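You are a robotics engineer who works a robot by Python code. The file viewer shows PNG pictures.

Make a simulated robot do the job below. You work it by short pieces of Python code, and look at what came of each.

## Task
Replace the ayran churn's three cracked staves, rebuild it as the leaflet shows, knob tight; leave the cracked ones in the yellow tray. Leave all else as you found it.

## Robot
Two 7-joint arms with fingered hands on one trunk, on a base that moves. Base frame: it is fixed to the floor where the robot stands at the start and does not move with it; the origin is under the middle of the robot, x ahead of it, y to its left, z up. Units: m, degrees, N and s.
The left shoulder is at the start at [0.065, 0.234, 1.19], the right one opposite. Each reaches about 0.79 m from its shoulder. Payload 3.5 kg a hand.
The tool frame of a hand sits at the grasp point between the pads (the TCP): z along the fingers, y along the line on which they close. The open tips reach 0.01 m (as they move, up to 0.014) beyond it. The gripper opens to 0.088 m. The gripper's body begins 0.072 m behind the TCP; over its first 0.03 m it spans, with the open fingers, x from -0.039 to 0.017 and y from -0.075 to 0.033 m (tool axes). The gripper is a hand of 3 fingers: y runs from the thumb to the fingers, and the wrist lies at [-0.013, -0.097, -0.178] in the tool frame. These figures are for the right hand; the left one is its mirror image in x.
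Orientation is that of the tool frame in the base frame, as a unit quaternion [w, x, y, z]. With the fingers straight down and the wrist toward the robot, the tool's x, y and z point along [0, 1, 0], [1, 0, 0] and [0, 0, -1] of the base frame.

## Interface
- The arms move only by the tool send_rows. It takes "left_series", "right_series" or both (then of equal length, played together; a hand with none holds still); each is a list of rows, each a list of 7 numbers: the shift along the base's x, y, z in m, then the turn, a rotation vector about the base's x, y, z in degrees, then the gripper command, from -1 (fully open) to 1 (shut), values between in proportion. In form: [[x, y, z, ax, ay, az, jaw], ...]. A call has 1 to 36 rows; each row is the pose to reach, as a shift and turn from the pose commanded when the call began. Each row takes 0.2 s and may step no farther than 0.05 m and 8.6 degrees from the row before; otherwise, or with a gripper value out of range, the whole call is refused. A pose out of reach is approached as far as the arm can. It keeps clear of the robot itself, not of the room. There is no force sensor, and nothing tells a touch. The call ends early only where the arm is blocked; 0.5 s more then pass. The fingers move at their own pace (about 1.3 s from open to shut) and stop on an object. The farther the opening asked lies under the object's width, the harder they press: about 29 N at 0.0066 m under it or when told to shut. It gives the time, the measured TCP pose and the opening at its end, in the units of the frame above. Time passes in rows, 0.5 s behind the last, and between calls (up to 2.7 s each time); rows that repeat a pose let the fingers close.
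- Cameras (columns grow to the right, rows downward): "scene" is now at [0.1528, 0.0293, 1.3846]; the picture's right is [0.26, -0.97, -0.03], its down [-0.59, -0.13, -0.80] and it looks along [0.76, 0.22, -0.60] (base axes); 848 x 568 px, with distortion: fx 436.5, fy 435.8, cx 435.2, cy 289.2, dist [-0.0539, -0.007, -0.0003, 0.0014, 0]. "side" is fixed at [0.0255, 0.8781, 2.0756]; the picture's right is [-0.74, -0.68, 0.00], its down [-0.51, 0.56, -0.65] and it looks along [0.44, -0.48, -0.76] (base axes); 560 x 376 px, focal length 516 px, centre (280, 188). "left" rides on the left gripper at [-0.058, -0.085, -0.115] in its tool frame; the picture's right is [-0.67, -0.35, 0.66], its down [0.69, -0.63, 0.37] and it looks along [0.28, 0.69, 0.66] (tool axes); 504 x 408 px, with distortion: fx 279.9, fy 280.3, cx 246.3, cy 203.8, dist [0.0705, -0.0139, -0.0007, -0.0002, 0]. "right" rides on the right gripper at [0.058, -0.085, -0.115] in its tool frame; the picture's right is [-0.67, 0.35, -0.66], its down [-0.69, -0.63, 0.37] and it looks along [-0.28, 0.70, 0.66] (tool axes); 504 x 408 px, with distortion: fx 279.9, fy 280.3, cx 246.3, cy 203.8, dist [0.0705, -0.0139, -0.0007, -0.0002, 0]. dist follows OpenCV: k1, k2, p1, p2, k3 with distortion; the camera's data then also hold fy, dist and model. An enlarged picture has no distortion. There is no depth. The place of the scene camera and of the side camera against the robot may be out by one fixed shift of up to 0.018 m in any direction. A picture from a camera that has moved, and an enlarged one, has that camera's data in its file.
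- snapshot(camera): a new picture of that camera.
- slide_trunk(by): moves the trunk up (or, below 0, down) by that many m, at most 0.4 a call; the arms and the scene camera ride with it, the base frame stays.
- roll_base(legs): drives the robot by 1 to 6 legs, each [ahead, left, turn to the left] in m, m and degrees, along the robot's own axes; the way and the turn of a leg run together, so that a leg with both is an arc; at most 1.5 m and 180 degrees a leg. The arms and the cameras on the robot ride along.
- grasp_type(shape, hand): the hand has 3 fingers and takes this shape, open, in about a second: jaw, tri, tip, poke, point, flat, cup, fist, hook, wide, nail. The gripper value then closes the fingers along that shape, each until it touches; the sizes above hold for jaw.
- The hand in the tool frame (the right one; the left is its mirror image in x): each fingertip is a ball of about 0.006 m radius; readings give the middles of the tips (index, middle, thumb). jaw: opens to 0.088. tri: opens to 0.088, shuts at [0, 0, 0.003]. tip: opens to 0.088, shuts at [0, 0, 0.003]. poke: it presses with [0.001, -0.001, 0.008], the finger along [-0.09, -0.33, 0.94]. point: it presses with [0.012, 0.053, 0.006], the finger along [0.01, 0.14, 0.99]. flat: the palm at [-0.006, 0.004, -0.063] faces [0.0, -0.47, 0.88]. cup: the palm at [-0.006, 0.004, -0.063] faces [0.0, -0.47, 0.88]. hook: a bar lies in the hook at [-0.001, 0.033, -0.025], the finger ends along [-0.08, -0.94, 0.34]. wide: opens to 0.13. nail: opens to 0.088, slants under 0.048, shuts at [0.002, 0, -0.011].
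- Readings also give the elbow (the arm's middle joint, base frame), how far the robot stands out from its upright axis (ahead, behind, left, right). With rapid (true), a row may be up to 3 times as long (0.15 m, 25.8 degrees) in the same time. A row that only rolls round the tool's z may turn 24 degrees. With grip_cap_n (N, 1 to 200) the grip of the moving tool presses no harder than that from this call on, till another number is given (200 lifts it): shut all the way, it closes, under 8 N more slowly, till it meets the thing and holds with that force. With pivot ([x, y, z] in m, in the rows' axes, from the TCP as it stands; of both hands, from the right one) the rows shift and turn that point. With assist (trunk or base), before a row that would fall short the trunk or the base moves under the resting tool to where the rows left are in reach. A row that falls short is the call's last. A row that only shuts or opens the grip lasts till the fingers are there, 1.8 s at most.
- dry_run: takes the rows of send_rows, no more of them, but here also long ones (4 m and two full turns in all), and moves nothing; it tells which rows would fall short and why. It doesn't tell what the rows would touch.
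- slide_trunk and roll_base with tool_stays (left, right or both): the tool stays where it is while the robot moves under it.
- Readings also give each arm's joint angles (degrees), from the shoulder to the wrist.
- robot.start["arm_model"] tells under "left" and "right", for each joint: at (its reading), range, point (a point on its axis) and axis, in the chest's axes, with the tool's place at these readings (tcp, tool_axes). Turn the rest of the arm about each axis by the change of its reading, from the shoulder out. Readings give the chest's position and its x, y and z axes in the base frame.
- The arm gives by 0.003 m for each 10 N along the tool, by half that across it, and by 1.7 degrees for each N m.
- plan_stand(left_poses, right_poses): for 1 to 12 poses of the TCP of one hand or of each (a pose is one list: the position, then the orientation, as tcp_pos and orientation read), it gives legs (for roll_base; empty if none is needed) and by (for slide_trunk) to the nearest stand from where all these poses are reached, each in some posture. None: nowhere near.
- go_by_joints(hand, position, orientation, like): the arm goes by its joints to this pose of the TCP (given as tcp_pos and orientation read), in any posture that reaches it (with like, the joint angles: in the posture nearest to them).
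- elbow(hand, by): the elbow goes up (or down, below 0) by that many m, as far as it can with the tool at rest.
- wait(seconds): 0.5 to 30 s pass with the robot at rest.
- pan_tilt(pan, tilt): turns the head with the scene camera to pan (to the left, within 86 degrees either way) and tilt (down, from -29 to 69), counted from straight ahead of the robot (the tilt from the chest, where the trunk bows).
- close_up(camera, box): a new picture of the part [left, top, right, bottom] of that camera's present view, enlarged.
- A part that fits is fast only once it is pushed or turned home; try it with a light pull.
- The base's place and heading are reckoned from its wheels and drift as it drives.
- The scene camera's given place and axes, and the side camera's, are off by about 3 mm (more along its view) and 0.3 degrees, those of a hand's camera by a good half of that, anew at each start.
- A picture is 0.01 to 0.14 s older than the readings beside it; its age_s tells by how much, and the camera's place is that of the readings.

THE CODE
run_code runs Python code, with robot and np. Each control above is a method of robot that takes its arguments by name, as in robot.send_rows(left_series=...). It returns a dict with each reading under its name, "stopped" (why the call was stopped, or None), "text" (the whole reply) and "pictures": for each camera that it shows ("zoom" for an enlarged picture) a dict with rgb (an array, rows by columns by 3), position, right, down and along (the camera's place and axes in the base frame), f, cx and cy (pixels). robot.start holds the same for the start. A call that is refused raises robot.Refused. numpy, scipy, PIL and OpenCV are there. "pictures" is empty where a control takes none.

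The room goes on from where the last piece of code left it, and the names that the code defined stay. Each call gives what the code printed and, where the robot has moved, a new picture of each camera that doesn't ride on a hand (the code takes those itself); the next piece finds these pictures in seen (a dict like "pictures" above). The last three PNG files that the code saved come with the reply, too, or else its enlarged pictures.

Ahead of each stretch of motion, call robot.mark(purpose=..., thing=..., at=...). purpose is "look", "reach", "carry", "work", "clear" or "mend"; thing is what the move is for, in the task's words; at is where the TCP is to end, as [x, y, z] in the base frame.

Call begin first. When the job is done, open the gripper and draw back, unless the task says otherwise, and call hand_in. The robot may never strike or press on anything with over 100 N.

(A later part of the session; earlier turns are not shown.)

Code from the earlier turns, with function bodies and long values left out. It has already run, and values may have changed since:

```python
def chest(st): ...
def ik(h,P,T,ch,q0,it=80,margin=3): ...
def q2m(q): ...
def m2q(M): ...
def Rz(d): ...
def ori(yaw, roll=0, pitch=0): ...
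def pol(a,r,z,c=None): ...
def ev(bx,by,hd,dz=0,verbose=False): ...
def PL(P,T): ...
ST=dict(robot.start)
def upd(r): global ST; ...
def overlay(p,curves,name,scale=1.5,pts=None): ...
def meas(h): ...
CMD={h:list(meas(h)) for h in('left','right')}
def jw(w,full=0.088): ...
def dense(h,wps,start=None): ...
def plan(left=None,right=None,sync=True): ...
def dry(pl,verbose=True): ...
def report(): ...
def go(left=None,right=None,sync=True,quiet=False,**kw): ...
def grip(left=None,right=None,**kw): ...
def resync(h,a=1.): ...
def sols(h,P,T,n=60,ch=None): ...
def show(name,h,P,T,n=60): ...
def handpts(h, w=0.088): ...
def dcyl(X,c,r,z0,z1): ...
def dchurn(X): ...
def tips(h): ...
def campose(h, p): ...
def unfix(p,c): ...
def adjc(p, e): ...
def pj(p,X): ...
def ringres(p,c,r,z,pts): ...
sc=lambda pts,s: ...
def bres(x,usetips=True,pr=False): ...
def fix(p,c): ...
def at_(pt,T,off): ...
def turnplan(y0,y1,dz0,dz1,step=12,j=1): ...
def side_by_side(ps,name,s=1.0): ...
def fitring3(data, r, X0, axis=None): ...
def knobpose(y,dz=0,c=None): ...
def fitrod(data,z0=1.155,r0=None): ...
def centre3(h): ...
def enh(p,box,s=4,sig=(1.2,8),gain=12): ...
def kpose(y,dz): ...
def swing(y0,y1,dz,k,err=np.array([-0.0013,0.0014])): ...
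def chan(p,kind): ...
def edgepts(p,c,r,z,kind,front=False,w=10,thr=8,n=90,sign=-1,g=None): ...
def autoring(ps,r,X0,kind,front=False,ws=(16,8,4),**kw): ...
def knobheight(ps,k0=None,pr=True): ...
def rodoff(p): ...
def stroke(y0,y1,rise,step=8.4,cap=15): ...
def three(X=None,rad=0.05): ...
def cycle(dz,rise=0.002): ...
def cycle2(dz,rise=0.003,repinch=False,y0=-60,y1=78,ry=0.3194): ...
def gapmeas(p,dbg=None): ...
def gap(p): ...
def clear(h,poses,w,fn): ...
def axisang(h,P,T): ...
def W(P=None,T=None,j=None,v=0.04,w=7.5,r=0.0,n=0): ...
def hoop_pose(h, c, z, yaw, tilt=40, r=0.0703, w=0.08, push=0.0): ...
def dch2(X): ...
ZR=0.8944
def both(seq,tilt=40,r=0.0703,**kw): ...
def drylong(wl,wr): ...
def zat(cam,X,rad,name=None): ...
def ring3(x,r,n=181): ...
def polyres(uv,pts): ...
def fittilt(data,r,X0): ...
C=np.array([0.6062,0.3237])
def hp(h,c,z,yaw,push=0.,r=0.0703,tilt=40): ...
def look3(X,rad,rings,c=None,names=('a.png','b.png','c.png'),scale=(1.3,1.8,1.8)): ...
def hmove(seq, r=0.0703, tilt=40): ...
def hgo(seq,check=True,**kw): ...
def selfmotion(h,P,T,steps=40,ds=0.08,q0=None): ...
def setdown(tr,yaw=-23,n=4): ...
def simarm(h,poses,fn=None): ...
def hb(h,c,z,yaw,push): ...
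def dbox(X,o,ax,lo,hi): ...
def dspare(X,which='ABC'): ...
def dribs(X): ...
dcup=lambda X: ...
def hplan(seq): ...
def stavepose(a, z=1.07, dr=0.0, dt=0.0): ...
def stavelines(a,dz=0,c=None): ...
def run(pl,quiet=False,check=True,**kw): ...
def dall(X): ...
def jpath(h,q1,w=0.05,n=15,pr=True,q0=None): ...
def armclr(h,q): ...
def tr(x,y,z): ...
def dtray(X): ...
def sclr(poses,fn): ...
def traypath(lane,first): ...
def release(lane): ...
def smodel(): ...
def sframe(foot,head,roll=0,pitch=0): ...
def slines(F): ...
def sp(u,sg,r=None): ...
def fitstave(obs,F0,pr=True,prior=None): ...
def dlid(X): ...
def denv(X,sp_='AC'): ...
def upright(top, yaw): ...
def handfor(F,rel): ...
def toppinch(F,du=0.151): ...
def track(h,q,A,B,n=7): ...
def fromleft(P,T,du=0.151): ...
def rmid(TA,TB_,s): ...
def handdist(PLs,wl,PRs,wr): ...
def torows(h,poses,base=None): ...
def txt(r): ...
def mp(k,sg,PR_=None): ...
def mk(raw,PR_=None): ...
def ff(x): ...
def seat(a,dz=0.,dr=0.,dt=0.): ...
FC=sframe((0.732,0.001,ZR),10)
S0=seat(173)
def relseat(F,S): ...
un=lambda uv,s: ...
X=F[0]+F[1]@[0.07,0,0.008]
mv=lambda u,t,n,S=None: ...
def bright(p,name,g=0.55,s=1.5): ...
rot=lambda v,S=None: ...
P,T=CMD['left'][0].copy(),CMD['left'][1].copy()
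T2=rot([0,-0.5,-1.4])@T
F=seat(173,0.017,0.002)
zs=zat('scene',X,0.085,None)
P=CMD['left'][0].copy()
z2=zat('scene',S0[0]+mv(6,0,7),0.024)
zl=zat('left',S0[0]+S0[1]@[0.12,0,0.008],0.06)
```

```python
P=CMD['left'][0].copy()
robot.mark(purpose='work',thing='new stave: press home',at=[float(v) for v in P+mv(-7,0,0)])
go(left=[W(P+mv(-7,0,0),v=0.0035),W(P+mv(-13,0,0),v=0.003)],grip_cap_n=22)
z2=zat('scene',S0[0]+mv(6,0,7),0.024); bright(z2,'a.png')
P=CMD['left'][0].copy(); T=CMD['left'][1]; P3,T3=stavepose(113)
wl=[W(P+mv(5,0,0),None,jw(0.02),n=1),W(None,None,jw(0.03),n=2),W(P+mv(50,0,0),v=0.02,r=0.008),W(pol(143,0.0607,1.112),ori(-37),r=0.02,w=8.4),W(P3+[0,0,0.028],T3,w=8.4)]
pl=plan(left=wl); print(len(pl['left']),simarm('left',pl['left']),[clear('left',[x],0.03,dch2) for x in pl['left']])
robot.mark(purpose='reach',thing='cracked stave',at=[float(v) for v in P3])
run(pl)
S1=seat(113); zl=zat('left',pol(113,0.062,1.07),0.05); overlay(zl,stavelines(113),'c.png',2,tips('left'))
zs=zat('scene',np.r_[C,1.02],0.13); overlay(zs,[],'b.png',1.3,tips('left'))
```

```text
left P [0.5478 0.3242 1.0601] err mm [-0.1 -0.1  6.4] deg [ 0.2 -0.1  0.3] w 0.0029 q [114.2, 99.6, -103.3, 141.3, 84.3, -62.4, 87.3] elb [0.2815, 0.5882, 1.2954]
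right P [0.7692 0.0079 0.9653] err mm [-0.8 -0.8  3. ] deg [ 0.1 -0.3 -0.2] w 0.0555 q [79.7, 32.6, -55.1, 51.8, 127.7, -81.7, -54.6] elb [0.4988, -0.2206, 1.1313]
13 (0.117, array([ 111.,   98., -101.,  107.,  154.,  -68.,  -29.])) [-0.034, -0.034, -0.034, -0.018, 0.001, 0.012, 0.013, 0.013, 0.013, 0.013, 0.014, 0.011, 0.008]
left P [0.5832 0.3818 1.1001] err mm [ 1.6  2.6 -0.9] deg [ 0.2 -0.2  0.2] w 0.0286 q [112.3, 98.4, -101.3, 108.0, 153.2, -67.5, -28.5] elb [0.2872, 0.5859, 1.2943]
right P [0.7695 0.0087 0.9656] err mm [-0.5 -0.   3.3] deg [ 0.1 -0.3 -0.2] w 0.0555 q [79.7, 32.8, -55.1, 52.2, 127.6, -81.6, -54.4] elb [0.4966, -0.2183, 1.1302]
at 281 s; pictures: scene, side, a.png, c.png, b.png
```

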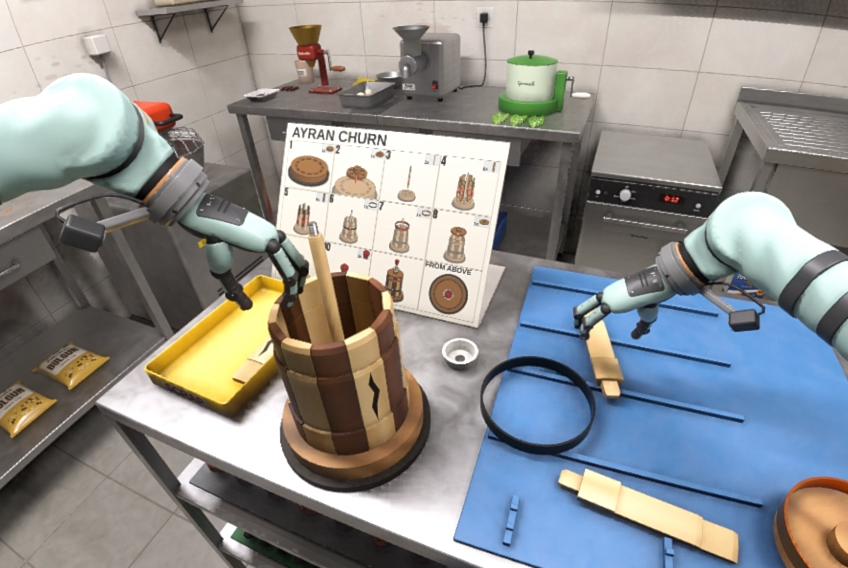

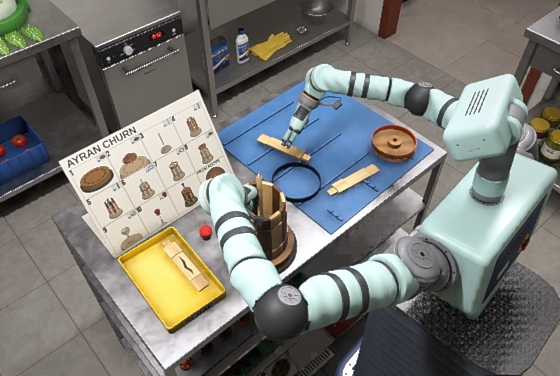

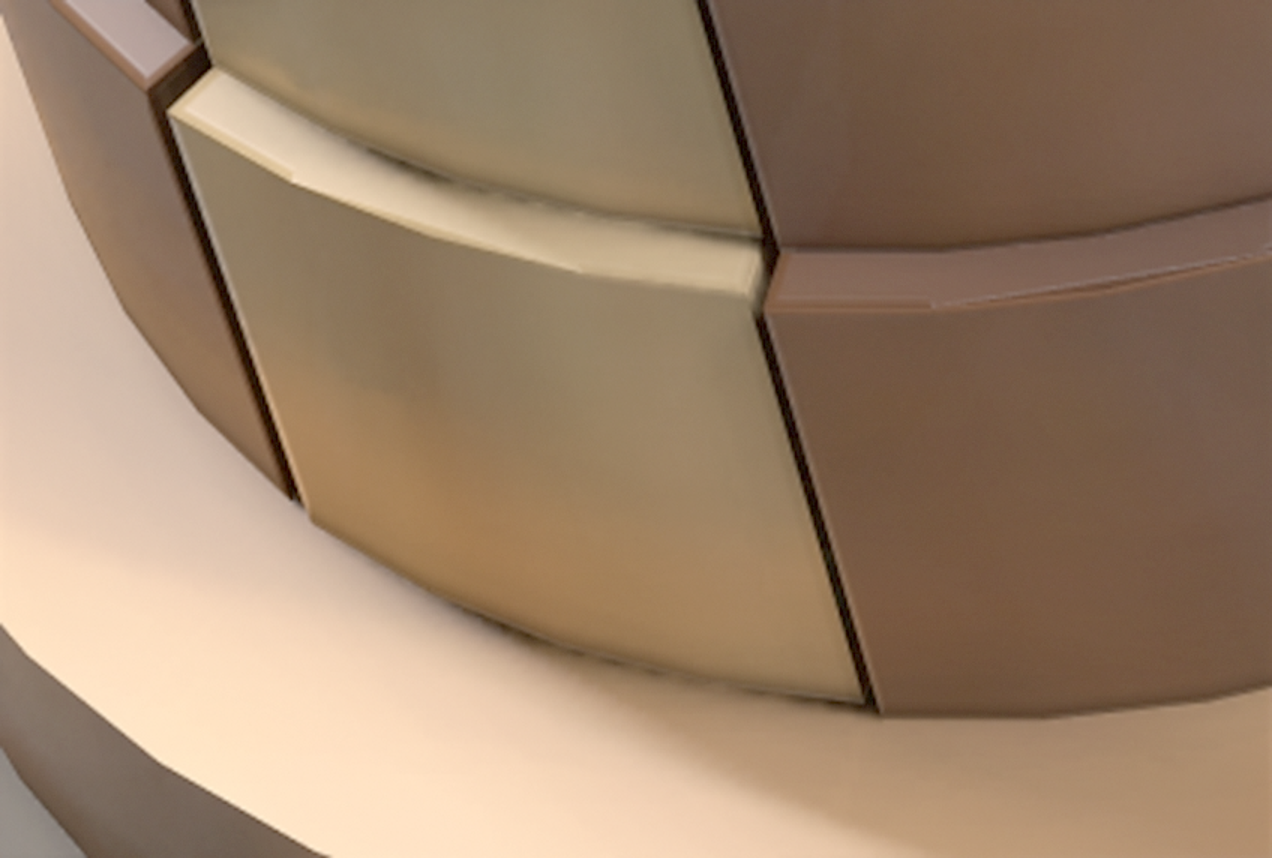

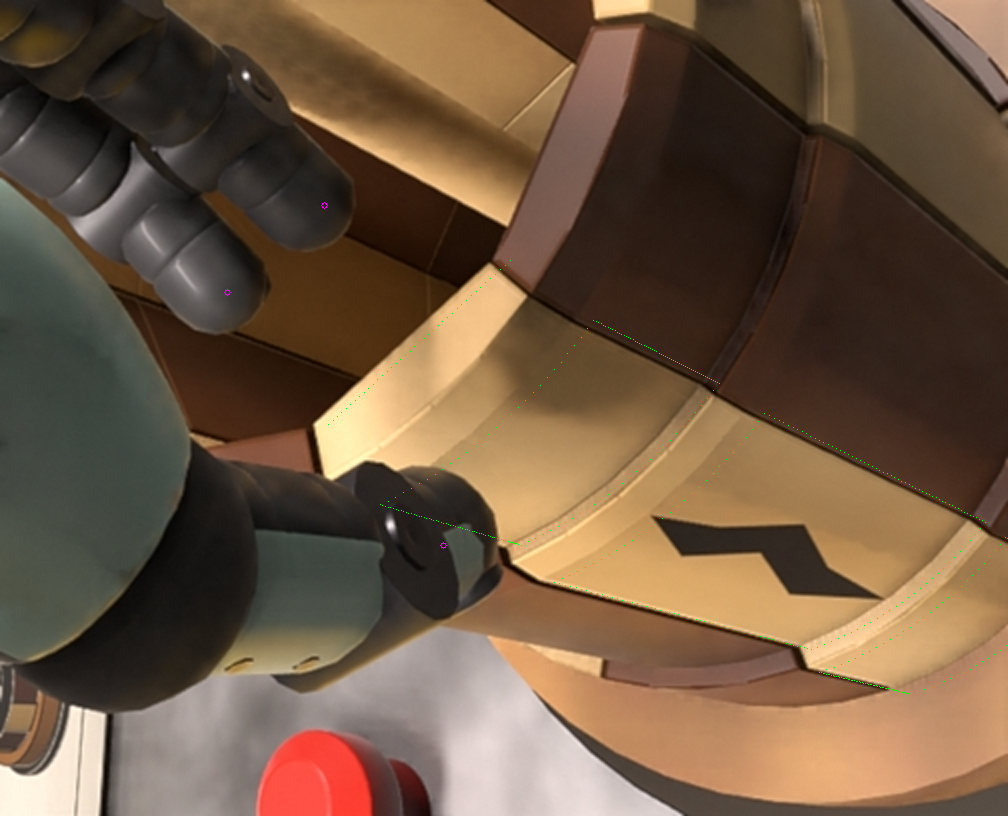

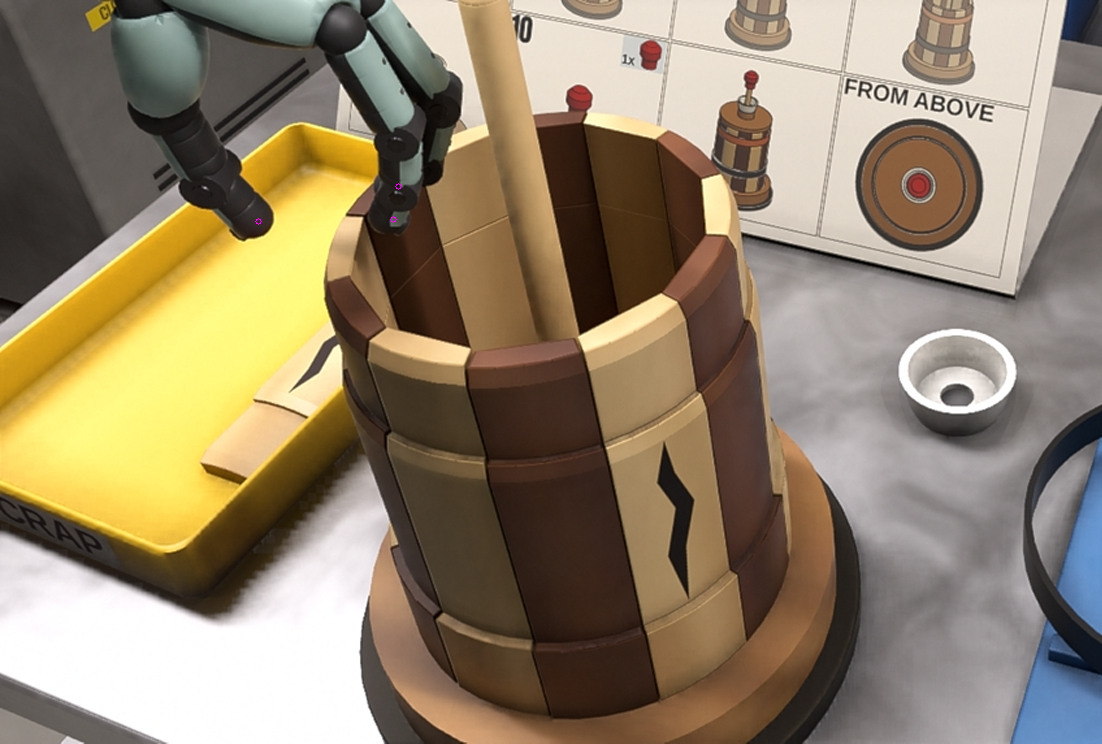

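```python
P3,T3=stavepose(113,dr=-0.0024); EL=np.array([0.001,0.002,0.0])
go(left=[W(P3-EL,T3,jw(0.024),v=0.012)]); print(meas('left')[0]-P3)
grip(left=1,grip_cap_n=2); print(ST['left_fingertips'])
ref113=dict(left=zat('left',S1[0]+S1[1]@[0.12,0,0.008],0.06),cmd=[c.copy() for c in CMD['left']],meas=meas('left')); bright(ref113['left'],'a.png',0.8,2)
P=CMD['left'][0].copy()
robot.mark(purpose='work',thing='cracked stave',at=[float(v) for v in P+[0,0,0.03]])
go(left=[W(P+[0,0,0.009],v=0.003)]); print(ST['left_fingertips'])
zl=zat('left',S1[0]+S1[1]@[0.12,0,0.008],0.06); bright(zl,'c.png',0.8,2)
z2=zat('scene',S0[0]+mv(6,0,7),0.024); bright(z2,'b.png')
```

```text
left P [0.5815 0.3763 1.0719] err mm [ 0.   1.3 -1.1] deg [ 0.  -0.2  0.2] w 0.0257 q [108.7, 97.8, -101.8, 110.1, 150.1, -61.8, -31.1] elb [0.2912, 0.5881, 1.287]
right P [0.7697 0.0089 0.9656] err mm [-0.3  0.2  3.3] deg [ 0.1 -0.3 -0.2] w 0.0555 q [79.7, 32.8, -55.1, 52.2, 127.6, -81.6, -54.4] elb [0.4966, -0.2183, 1.1302]
[-0.001  -0.0007 -0.0011]
left P [0.5815 0.3762 1.0722] err mm [ 0.   1.2 -0.8] deg [ 0.  -0.2  0.2] w 0.0062 q [108.7, 97.8, -101.8, 110.1, 150.2, -61.9, -31.1] elb [0.2912, 0.5881, 1.287]
right P [0.7696 0.0088 0.9656] err mm [-0.4  0.1  3.3] deg [ 0.1 -0.3 -0.2] w 0.0555 q [79.7, 32.8, -55.1, 52.2, 127.6, -81.6, -54.4] elb [0.4966, -0.2183, 1.1302]
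[[-0.0054, 0.0092, 0.0039], [0.0089, 0.0092, 0.004], [-0.0003, -0.0121, 0.0034]]
left P [0.5833 0.3774 1.08  ] err mm [ 1.8  2.4 -2. ] deg [ 0.  -0.1  0.2] w 0.0061 q [109.3, 97.9, -101.3, 109.6, 150.9, -63.3, -30.2] elb [0.291, 0.5903, 1.2873]
right P [0.7697 0.0088 0.9656] err mm [-0.3  0.1  3.3] deg [ 0.1 -0.3 -0.2] w 0.0555 q [79.7, 32.8, -55.1, 52.2, 127.6, -81.6, -54.4] elb [0.4966, -0.2183, 1.1302]
[[-0.0054, 0.0092, 0.0039], [0.0089, 0.0092, 0.004], [-0.0003, -0.0121, 0.0034]]
at 285 s; pictures: scene, side, a.png, c.png, b.png
```

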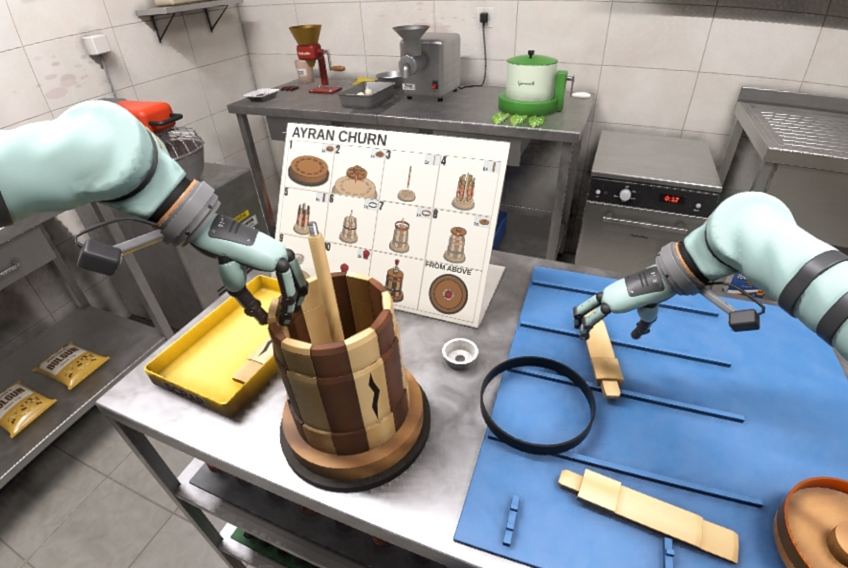

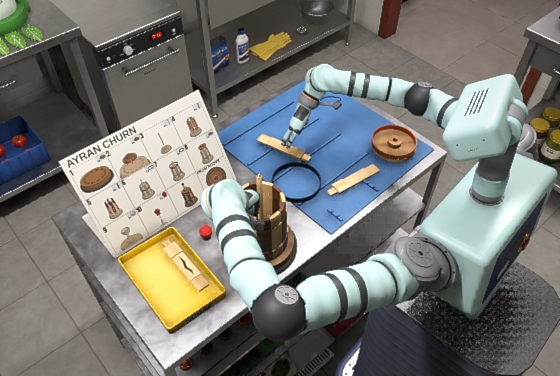

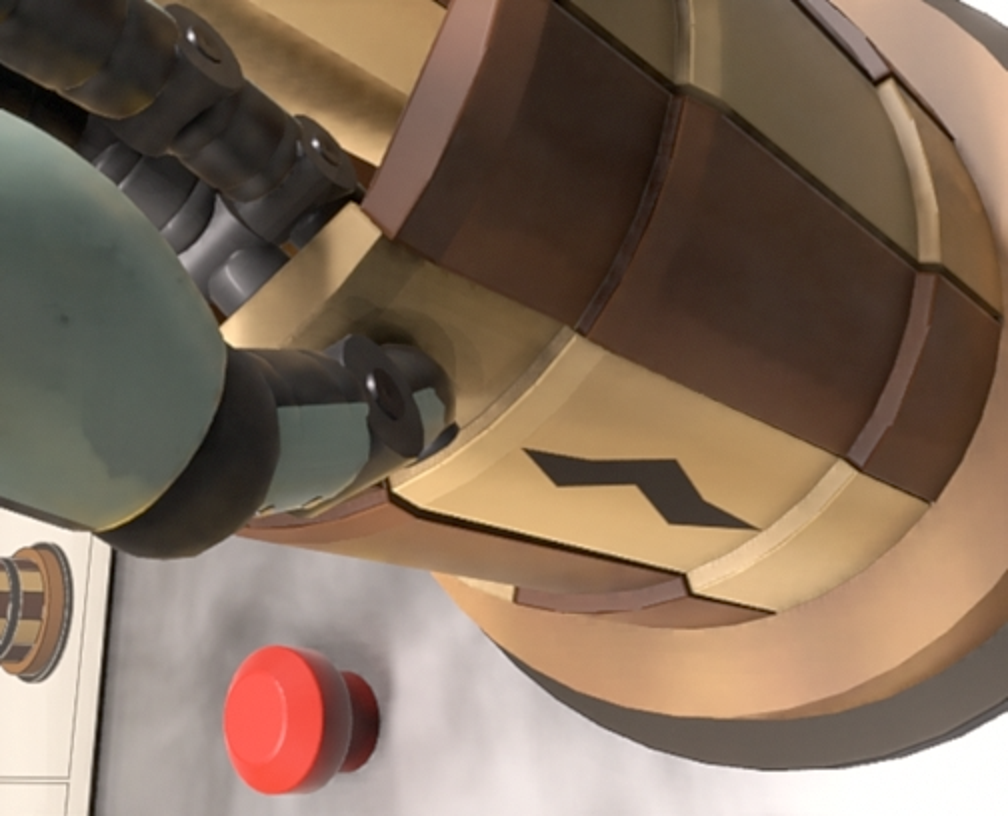

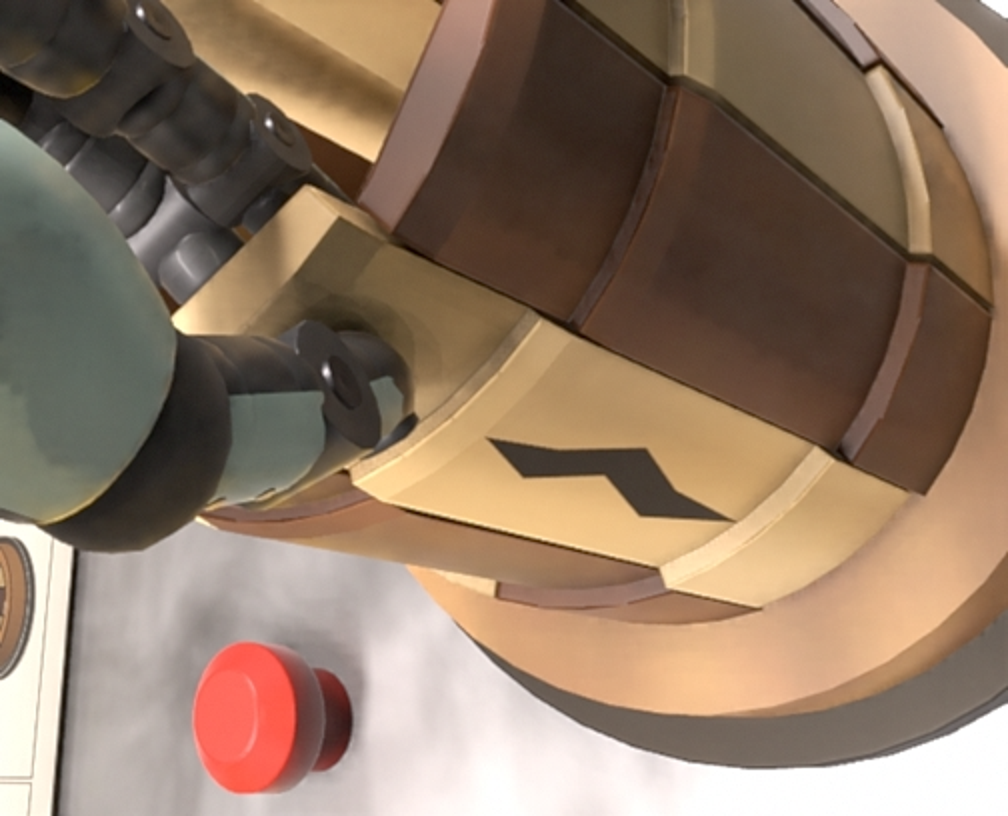

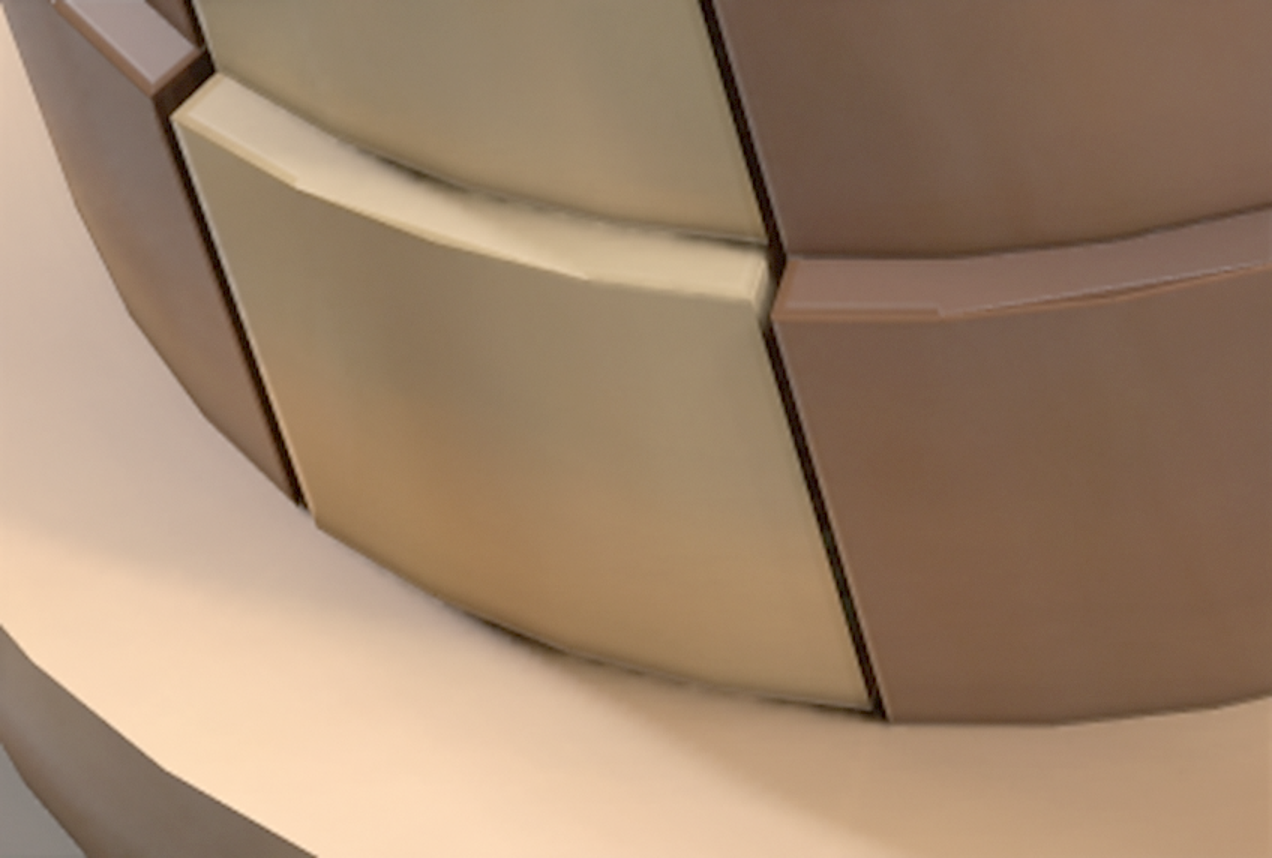

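```python
P=CMD['left'][0].copy(); T=CMD['left'][1]
go(left=[W(P+[0,0,0.023],v=0.008,r=0.003),W(P+[0,0,0.029]-T[:,1]*0.026,v=0.012)],grip_cap_n=15); print(ST['left_fingertips'])
out113=zat('left',S1[0]+S1[1]@[0.10,0,0.02],0.065); bright(out113,'a.png',0.7,2)
pl=plan(left=traypath(-0.003,[])); r=dry(pl,False)
print(len(pl['left']),txt(r),simarm('left',pl['left'])); print(sclr(pl['left'],dch2)); print(sclr(pl['left'],dtray))
zd=zat('side',pol(113,0.07,0.96),0.1,'b.png')
```

```text
left P [0.573  0.4006 1.1106] err mm [ 1.7  1.7 -0.4] deg [ 0.  -0.1  0.2] w 0.0055 q [111.3, 101.8, -98.9, 107.7, 155.4, -71.9, -28.8] elb [0.272, 0.59, 1.2902]
right P [0.7699 0.0088 0.9654] err mm [-0.1  0.1  3.1] deg [ 0.1 -0.3 -0.2] w 0.0555 q [79.7, 32.8, -55.1, 52.1, 127.6, -81.6, -54.4] elb [0.4966, -0.2183, 1.1302]
[[-0.0048, 0.0073, 0.0029], [0.0103, 0.0084, 0.0027], [-0.0001, -0.0117, 0.0019]]
21 ['every row is in reach'] (0.109, array([  75.,  102.,  -99.,  105.,   93.,  -25., -157.]))
[0.025, 0.05, 0.067, 0.084, 0.098, 0.109, 0.113, 0.115, 0.116, 0.115, 0.112, 0.11, 0.11, 0.11, 0.112, 0.116, 0.125, 0.13, 0.133, 0.134, 0.133]
[0.05, 0.026, 0.019, 0.024, 0.029, 0.034, 0.046, 0.04, 0.036, 0.034, 0.035, 0.039, 0.038, 0.038, 0.036, 0.026, 0.018, 0.013, 0.012, 0.006, 0.0]
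at 287 s; pictures: scene, side, a.png, b.png
```

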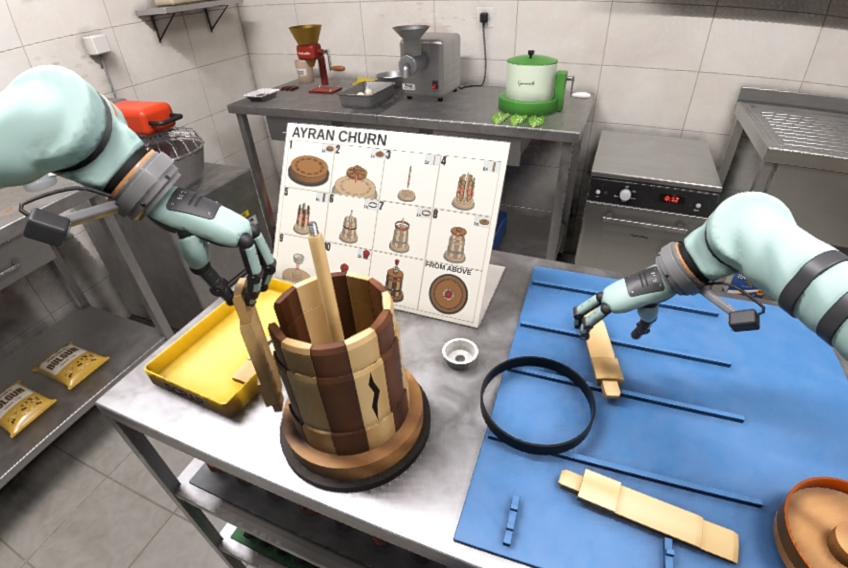

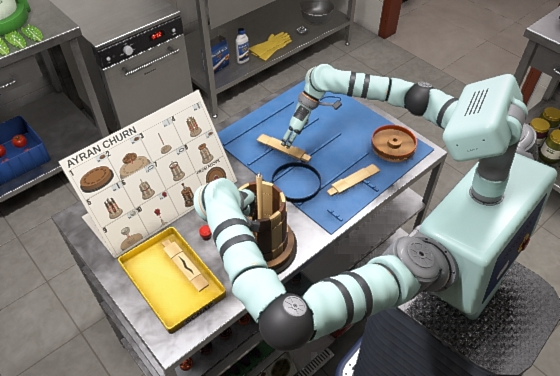

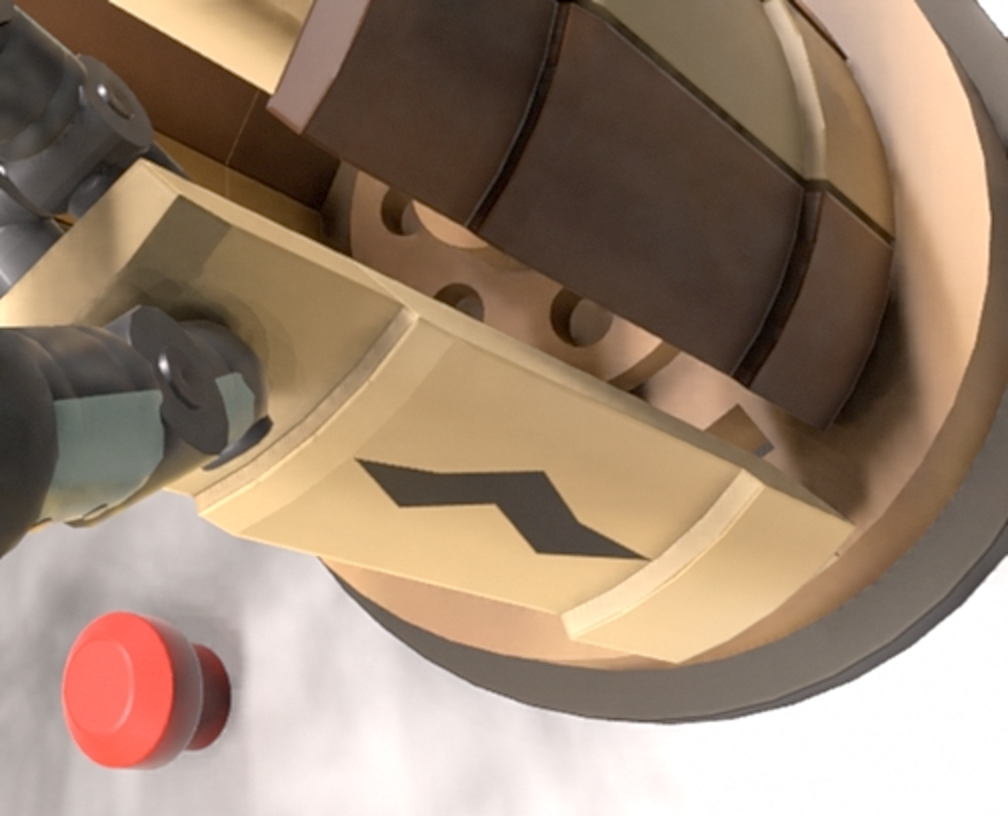

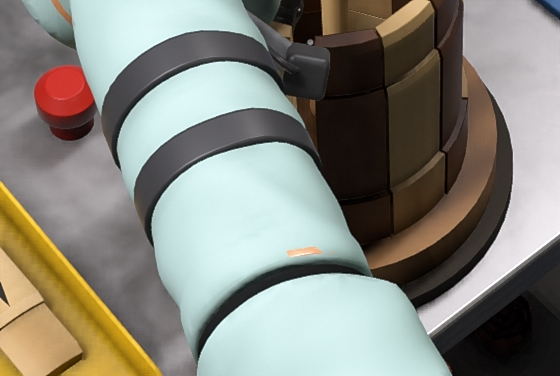

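```python
Xc=FC[0]+FC[1]@[0.05,0,0.007]
zr=zat('right',Xc,0.085); overlay(zr,slines(FC),'a.png',2,tips('right')); zs=zat('scene',Xc+[0.02,0,0],0.075); overlay(zs,slines(FC),'b.png',1.5); zd=zat('side',Xc,0.09); overlay(zd,slines(FC),'c.png',1.5)
```

```text
at 287 s; pictures: a.png, b.png, c.png
```

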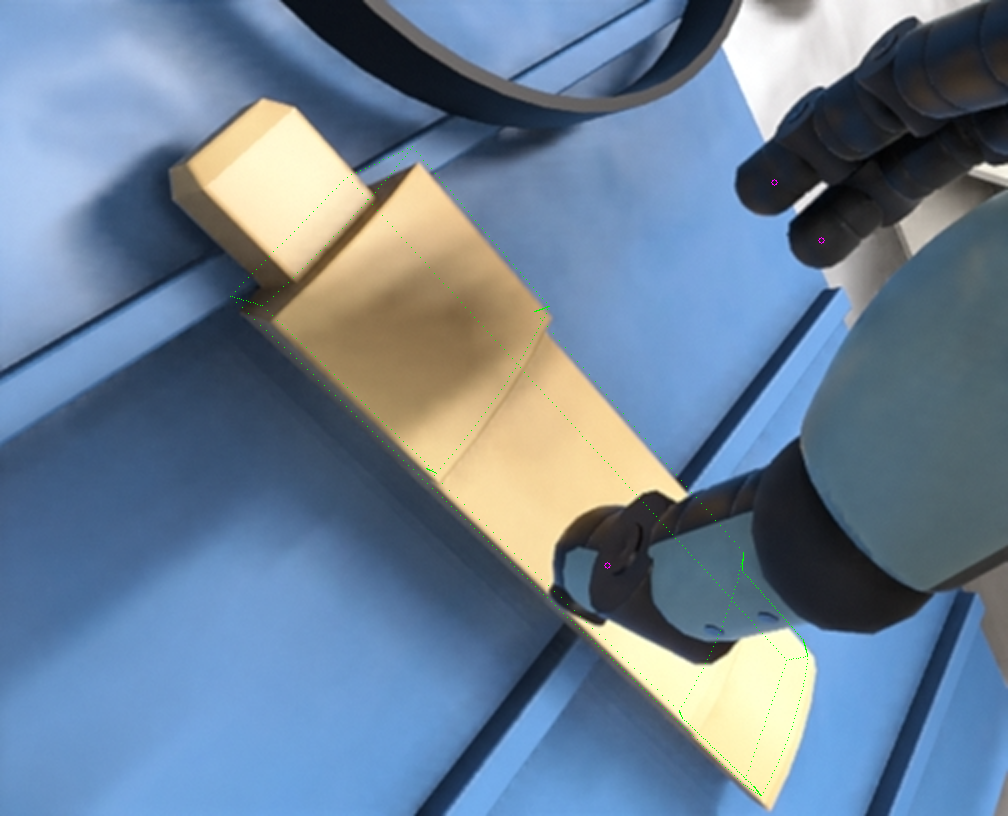

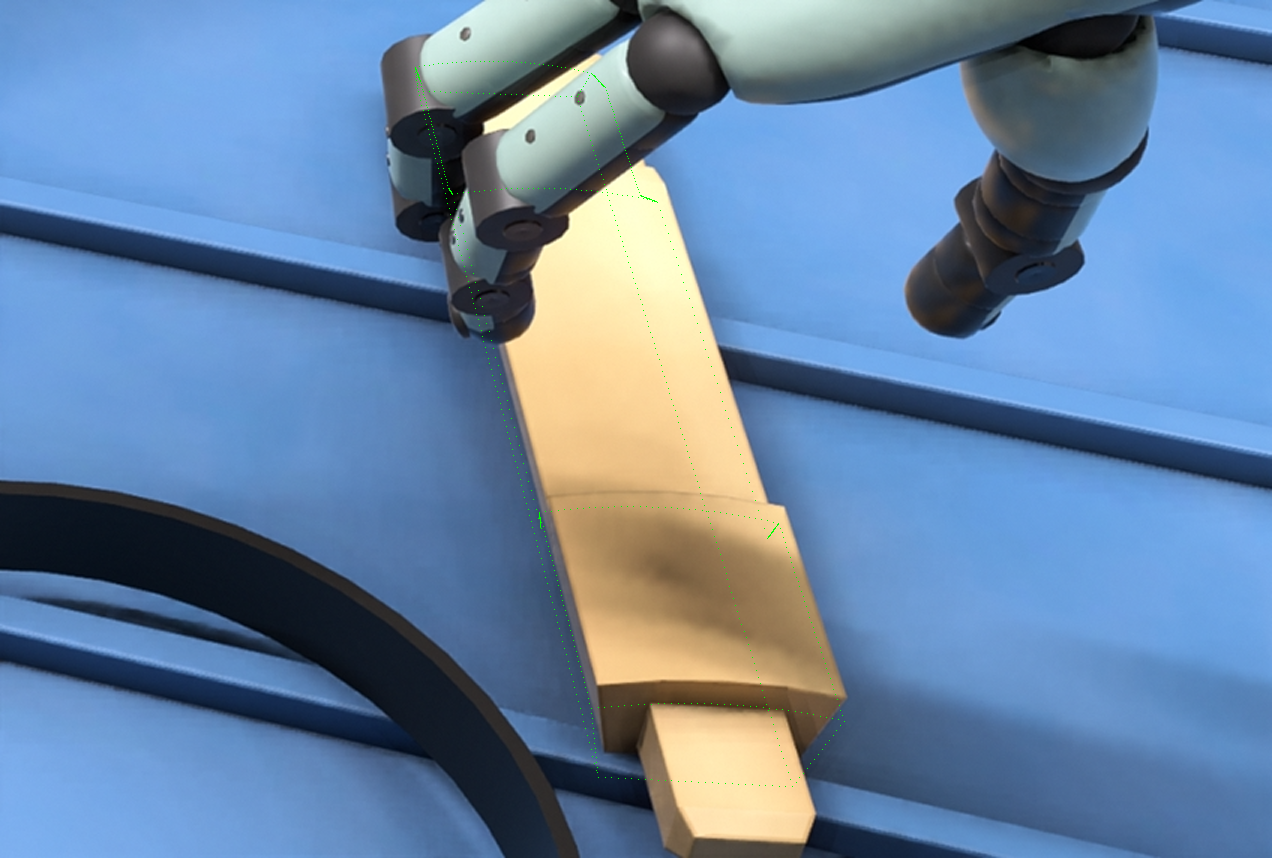

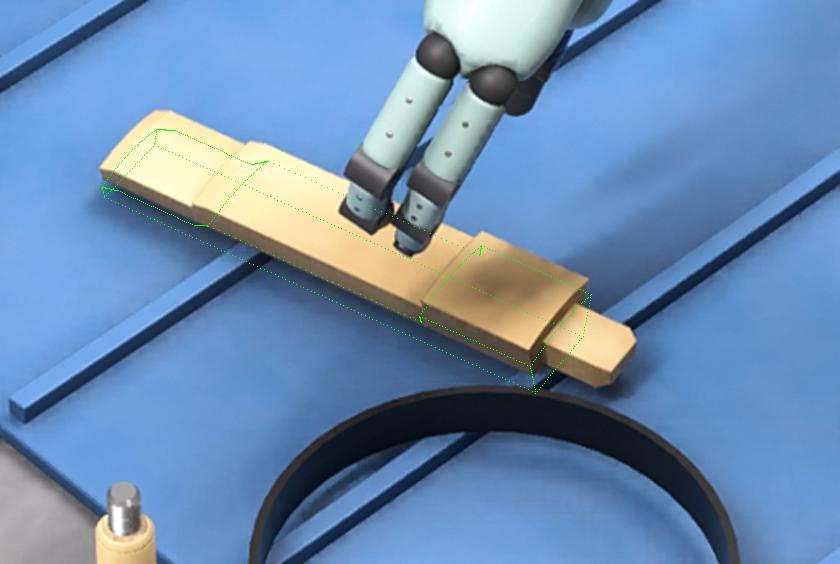

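```python
raw=[(zr,2,[('ft',1,418,163),('ft',-1,272,319),('fi',-1,240,312),('lo',1,551,315),('lo',-1,438,481),('top',-1,769,811),('top',1,815,672)]),
     (zs,1.5,[('ft',1,597,686),('ft',-1,846,696),('fi',1,605,751),('lo',1,546,499),('lo',-1,783,505)])]
F1=fitstave(mk(raw[:1]),FC); F2=fitstave(mk(raw),FC)
flat=lambda z:(lambda F:[(F[0][2]-z)*1000,(F[0][2]+F[1][2,0]*.165-z)*1000,F[1][2,1]*100])
F3=fitstave(mk(raw[:1]),FC,prior=flat(ZR)); F4=fitstave(mk(raw),FC,prior=flat(ZR))
report()
```

```text
foot [ 0.734  -0.0006  0.899 ] yaw,pitch,roll [9.8 0.5 0.3] res [-0.3 -0.2 -0.2 -0.1  0.5 -0.6 -0.2  0.9  0.2  0.4 -0.   0.1  0.1 -0.2]
foot [0.7347 0.0002 0.8982] yaw,pitch,roll [ 9.7  0.4 -0.3] res [ 0.2  0.1  0.7 -0.1  1.3 -0.5  0.   1.   0.9  0.2  0.2  0.1 -0.1 -0.1  0.7  0.8 -0.2  1.2  0.4 -0.4  0.8  0.5 -0.2  1.2]
foot [0.7356 0.0017 0.8946] yaw,pitch,roll [ 9.4 -0.4  0.1] res [-0.5  0.8  0.2 -0.1  1.2 -0.4 -0.8  1.2  0.  -0.2 -0.3 -0.2 -0.3 -0.1  0.2  1.3  0.1]
foot [0.735  0.0004 0.8975] yaw,pitch,roll [ 9.7  0.4 -0. ] res [ 0.   0.5  0.5  0.2  1.3 -0.2 -0.1  1.2  0.6  0.4 -0.2 -0.1 -0.3 -0.1  0.5  1.  -0.6  1.5  0.1 -0.3  0.6  0.6 -0.6  1.5  3.1  1.9 -0. ]
left P [0.573  0.4006 1.1106] err mm [ 1.7  1.7 -0.4] deg [ 0.  -0.1  0.2] w 0.0055 q [111.3, 101.8, -98.9, 107.7, 155.4, -71.9, -28.8] elb [0.272, 0.59, 1.2902]
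right P [0.7699 0.0088 0.9654] err mm [-0.1  0.1  3.1] deg [ 0.1 -0.3 -0.2] w 0.0555 q [79.7, 32.8, -55.1, 52.1, 127.6, -81.6, -54.4] elb [0.4966, -0.2183, 1.1302]
at 287 s; pictures: none, as the robot has not moved
```

```python
FC=sframe((0.7347,0.0003,0.897),9.7); TC=ori(99.7,-15); gC=FC[0]+FC[1]@[0.060,0,0.0055]; PC=at_(gC,TC,[-0.001,-0.001,0.003])
CMD['right'][0]+=np.array([-0.0003,-0.0002,0.0022])
pl=plan(left=traypath(-0.003,[]),right=[W(None,None,n=13),W(PC-TC[:,2]*0.02,TC,jw(0.052),v=0.012,r=0.005),W(PC,v=0.008)],sync=False); print(simarm('right',pl['right'],denv))
robot.mark(purpose='carry',thing='cracked stave to the yellow tray',at=[float(v) for v in pl['left'][-1][0]])
run(pl); print(ST['left_fingertips'],(tips('right')-FC[0])@FC[1])
zr=zat('right',gC,0.05); overlay(zr,slines(FC),'a.png',2,tips('right')); zs=zat('scene',gC,0.05); overlay(zs,slines(FC),'b.png',1.3,tips('right'))
zd=zat('side',tr(-0.03,0,0.92),0.16,'c.png')
```

```text
(0.133, array([ 80.,  22., -54.,  30., 127., -80., -70.]))
left P [0.6443 0.5637 0.9408] err mm [ 0.2  2.  -2. ] deg [-0.4  0.3 -0.2] w 0.0054 q [78.3, 102.3, -102.3, 105.5, 94.2, -24.3, -158.2] elb [0.266, 0.6071, 1.2483]
right P [0.7933 0.0125 0.9051] err mm [ 1.3  1.4 -0. ] deg [ 0.2  0.3 -0.1] w 0.0526 q [79.6, 22.0, -53.8, 30.5, 127.3, -80.0, -69.6] elb [0.498, -0.1687, 1.1137]
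[[-0.0048, 0.0073, 0.0029], [0.0103, 0.0084, 0.0027], [-0.0004, -0.0096, 0.0021]] [[ 0.0562  0.0343  0.0039]
 [ 0.0692  0.0345  0.0075]
 [ 0.0607 -0.0307  0.0057]]
at 291 s; pictures: scene, side, a.png, b.png, c.png
```

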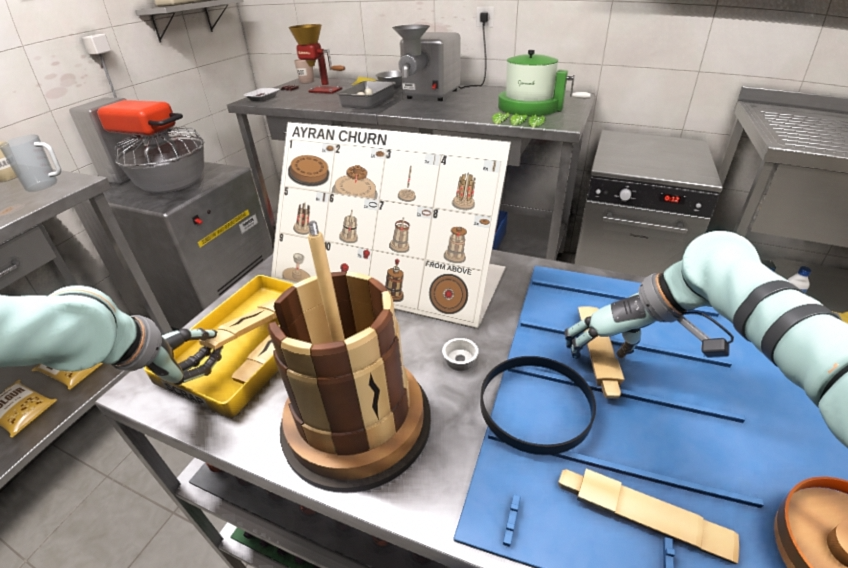

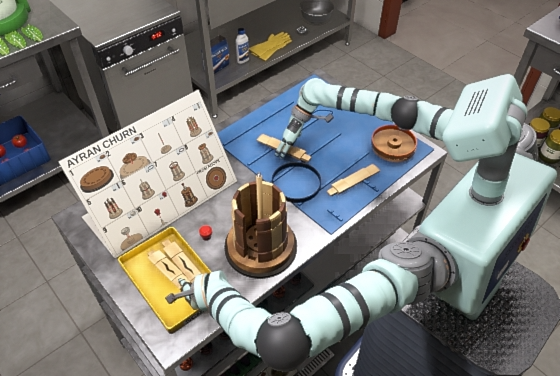

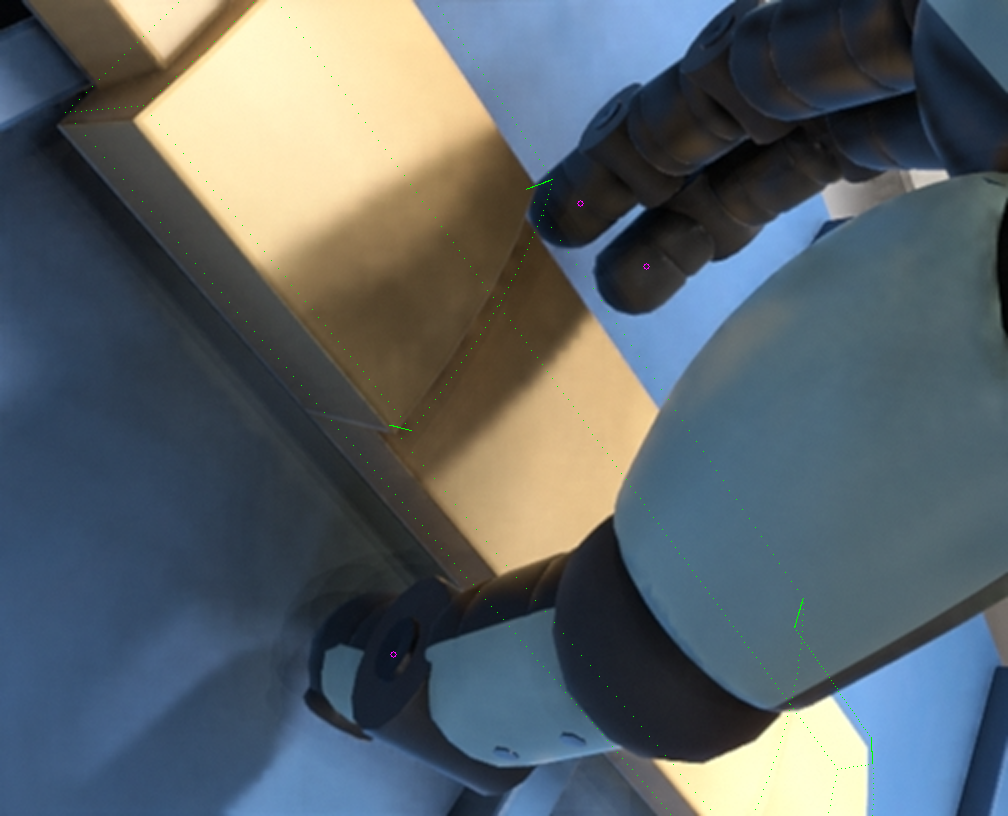

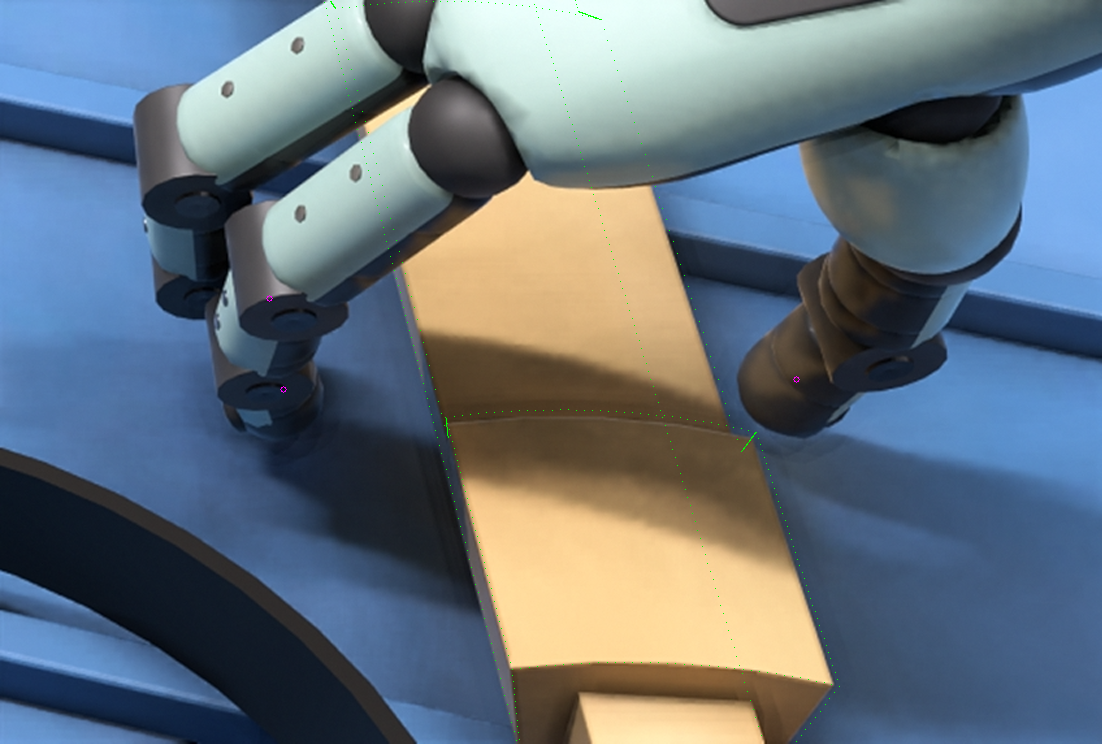

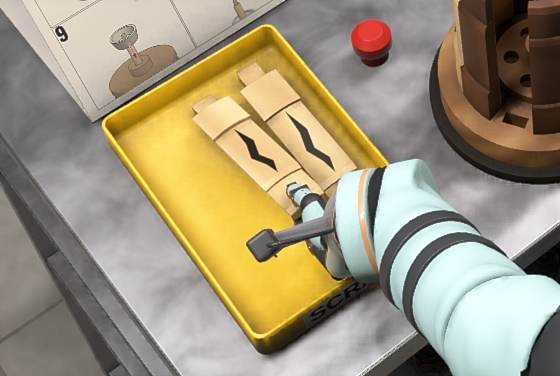

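```python
Fq=fitstave([(zr,2,[(mp('ft',-1),(135,120)),(mp('fi',-1),(60,124)),(mp('lo',-1),(398,434)),(mp('lo',1),(535,187)),(sp(.04,-1),(308,412)),(mp('ch',1),(868,748))])],FC,prior=lambda F:[F[1][2,0]*100,F[1][2,1]*100])
tp=(tips('right')-Fq[0])@Fq[1]; print(tp)
dt=-(tp[:2,1].mean()+tp[2,1])/2+0.001; dn=np.clip(0.0058-tp[:,2].mean(),-0.002,0.002); print(dt,dn)
Pr=CMD['right'][0]+Fq[1]@[0,dt,dn]
pl=plan(left=release(-0.003),right=[W(Pr,None,jw(0.046),n=2),W(None,None,1,n=1)],sync=False); print(simarm('left',pl['left']))
robot.mark(purpose='clear',thing='cracked stave in the yellow tray',at=[float(v) for v in pl['left'][-1][0]])
run(pl,grip_cap_n=9); print(ST['right_fingertips'])
zr=zat('right',gC,0.05); overlay(zr,slines(Fq),'a.png',2,tips('right')); zd=zat('side',tr(-0.03,0,0.92),0.16,'c.png')
```

```text
foot [ 0.7352 -0.0012  0.8982] yaw,pitch,roll [ 9.8  0.2 -0. ] res [-0.5 -0.1  0.4 -0.1 -0.5 -0.1 -0.4  0.2  1.   0.2  0.2 -0.1 -0.3 -0.1]
[[ 0.056   0.0357  0.0029]
 [ 0.0689  0.0359  0.0066]
 [ 0.0603 -0.0293  0.0047]]
-0.0022377590111938876 0.0010580365641113428
(0.13, array([  96.,   96., -102.,   95.,  127.,  -81., -141.]))
left P [0.6217 0.5654 0.9911] err mm [-0.6  0.5 -2.1] deg [-0.4  0.   0.1] w 0.044 q [93.4, 96.9, -98.8, 95.9, 127.3, -81.4, -140.1] elb [0.2978, 0.5935, 1.2658]
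right P [0.7926 0.0084 0.9045] err mm [ 0.3 -0.5 -1.7] deg [ 0.1  0.2 -0.1] w 0.0278 q [79.3, 22.8, -53.7, 31.6, 127.3, -80.2, -69.3] elb [0.5002, -0.1744, 1.113]
[[0.0051, 0.0177, 0.002], [-0.0091, 0.0185, 0.003], [0.0002, -0.0226, 0.002]]
at 295 s; pictures: scene, side, a.png, c.png
```

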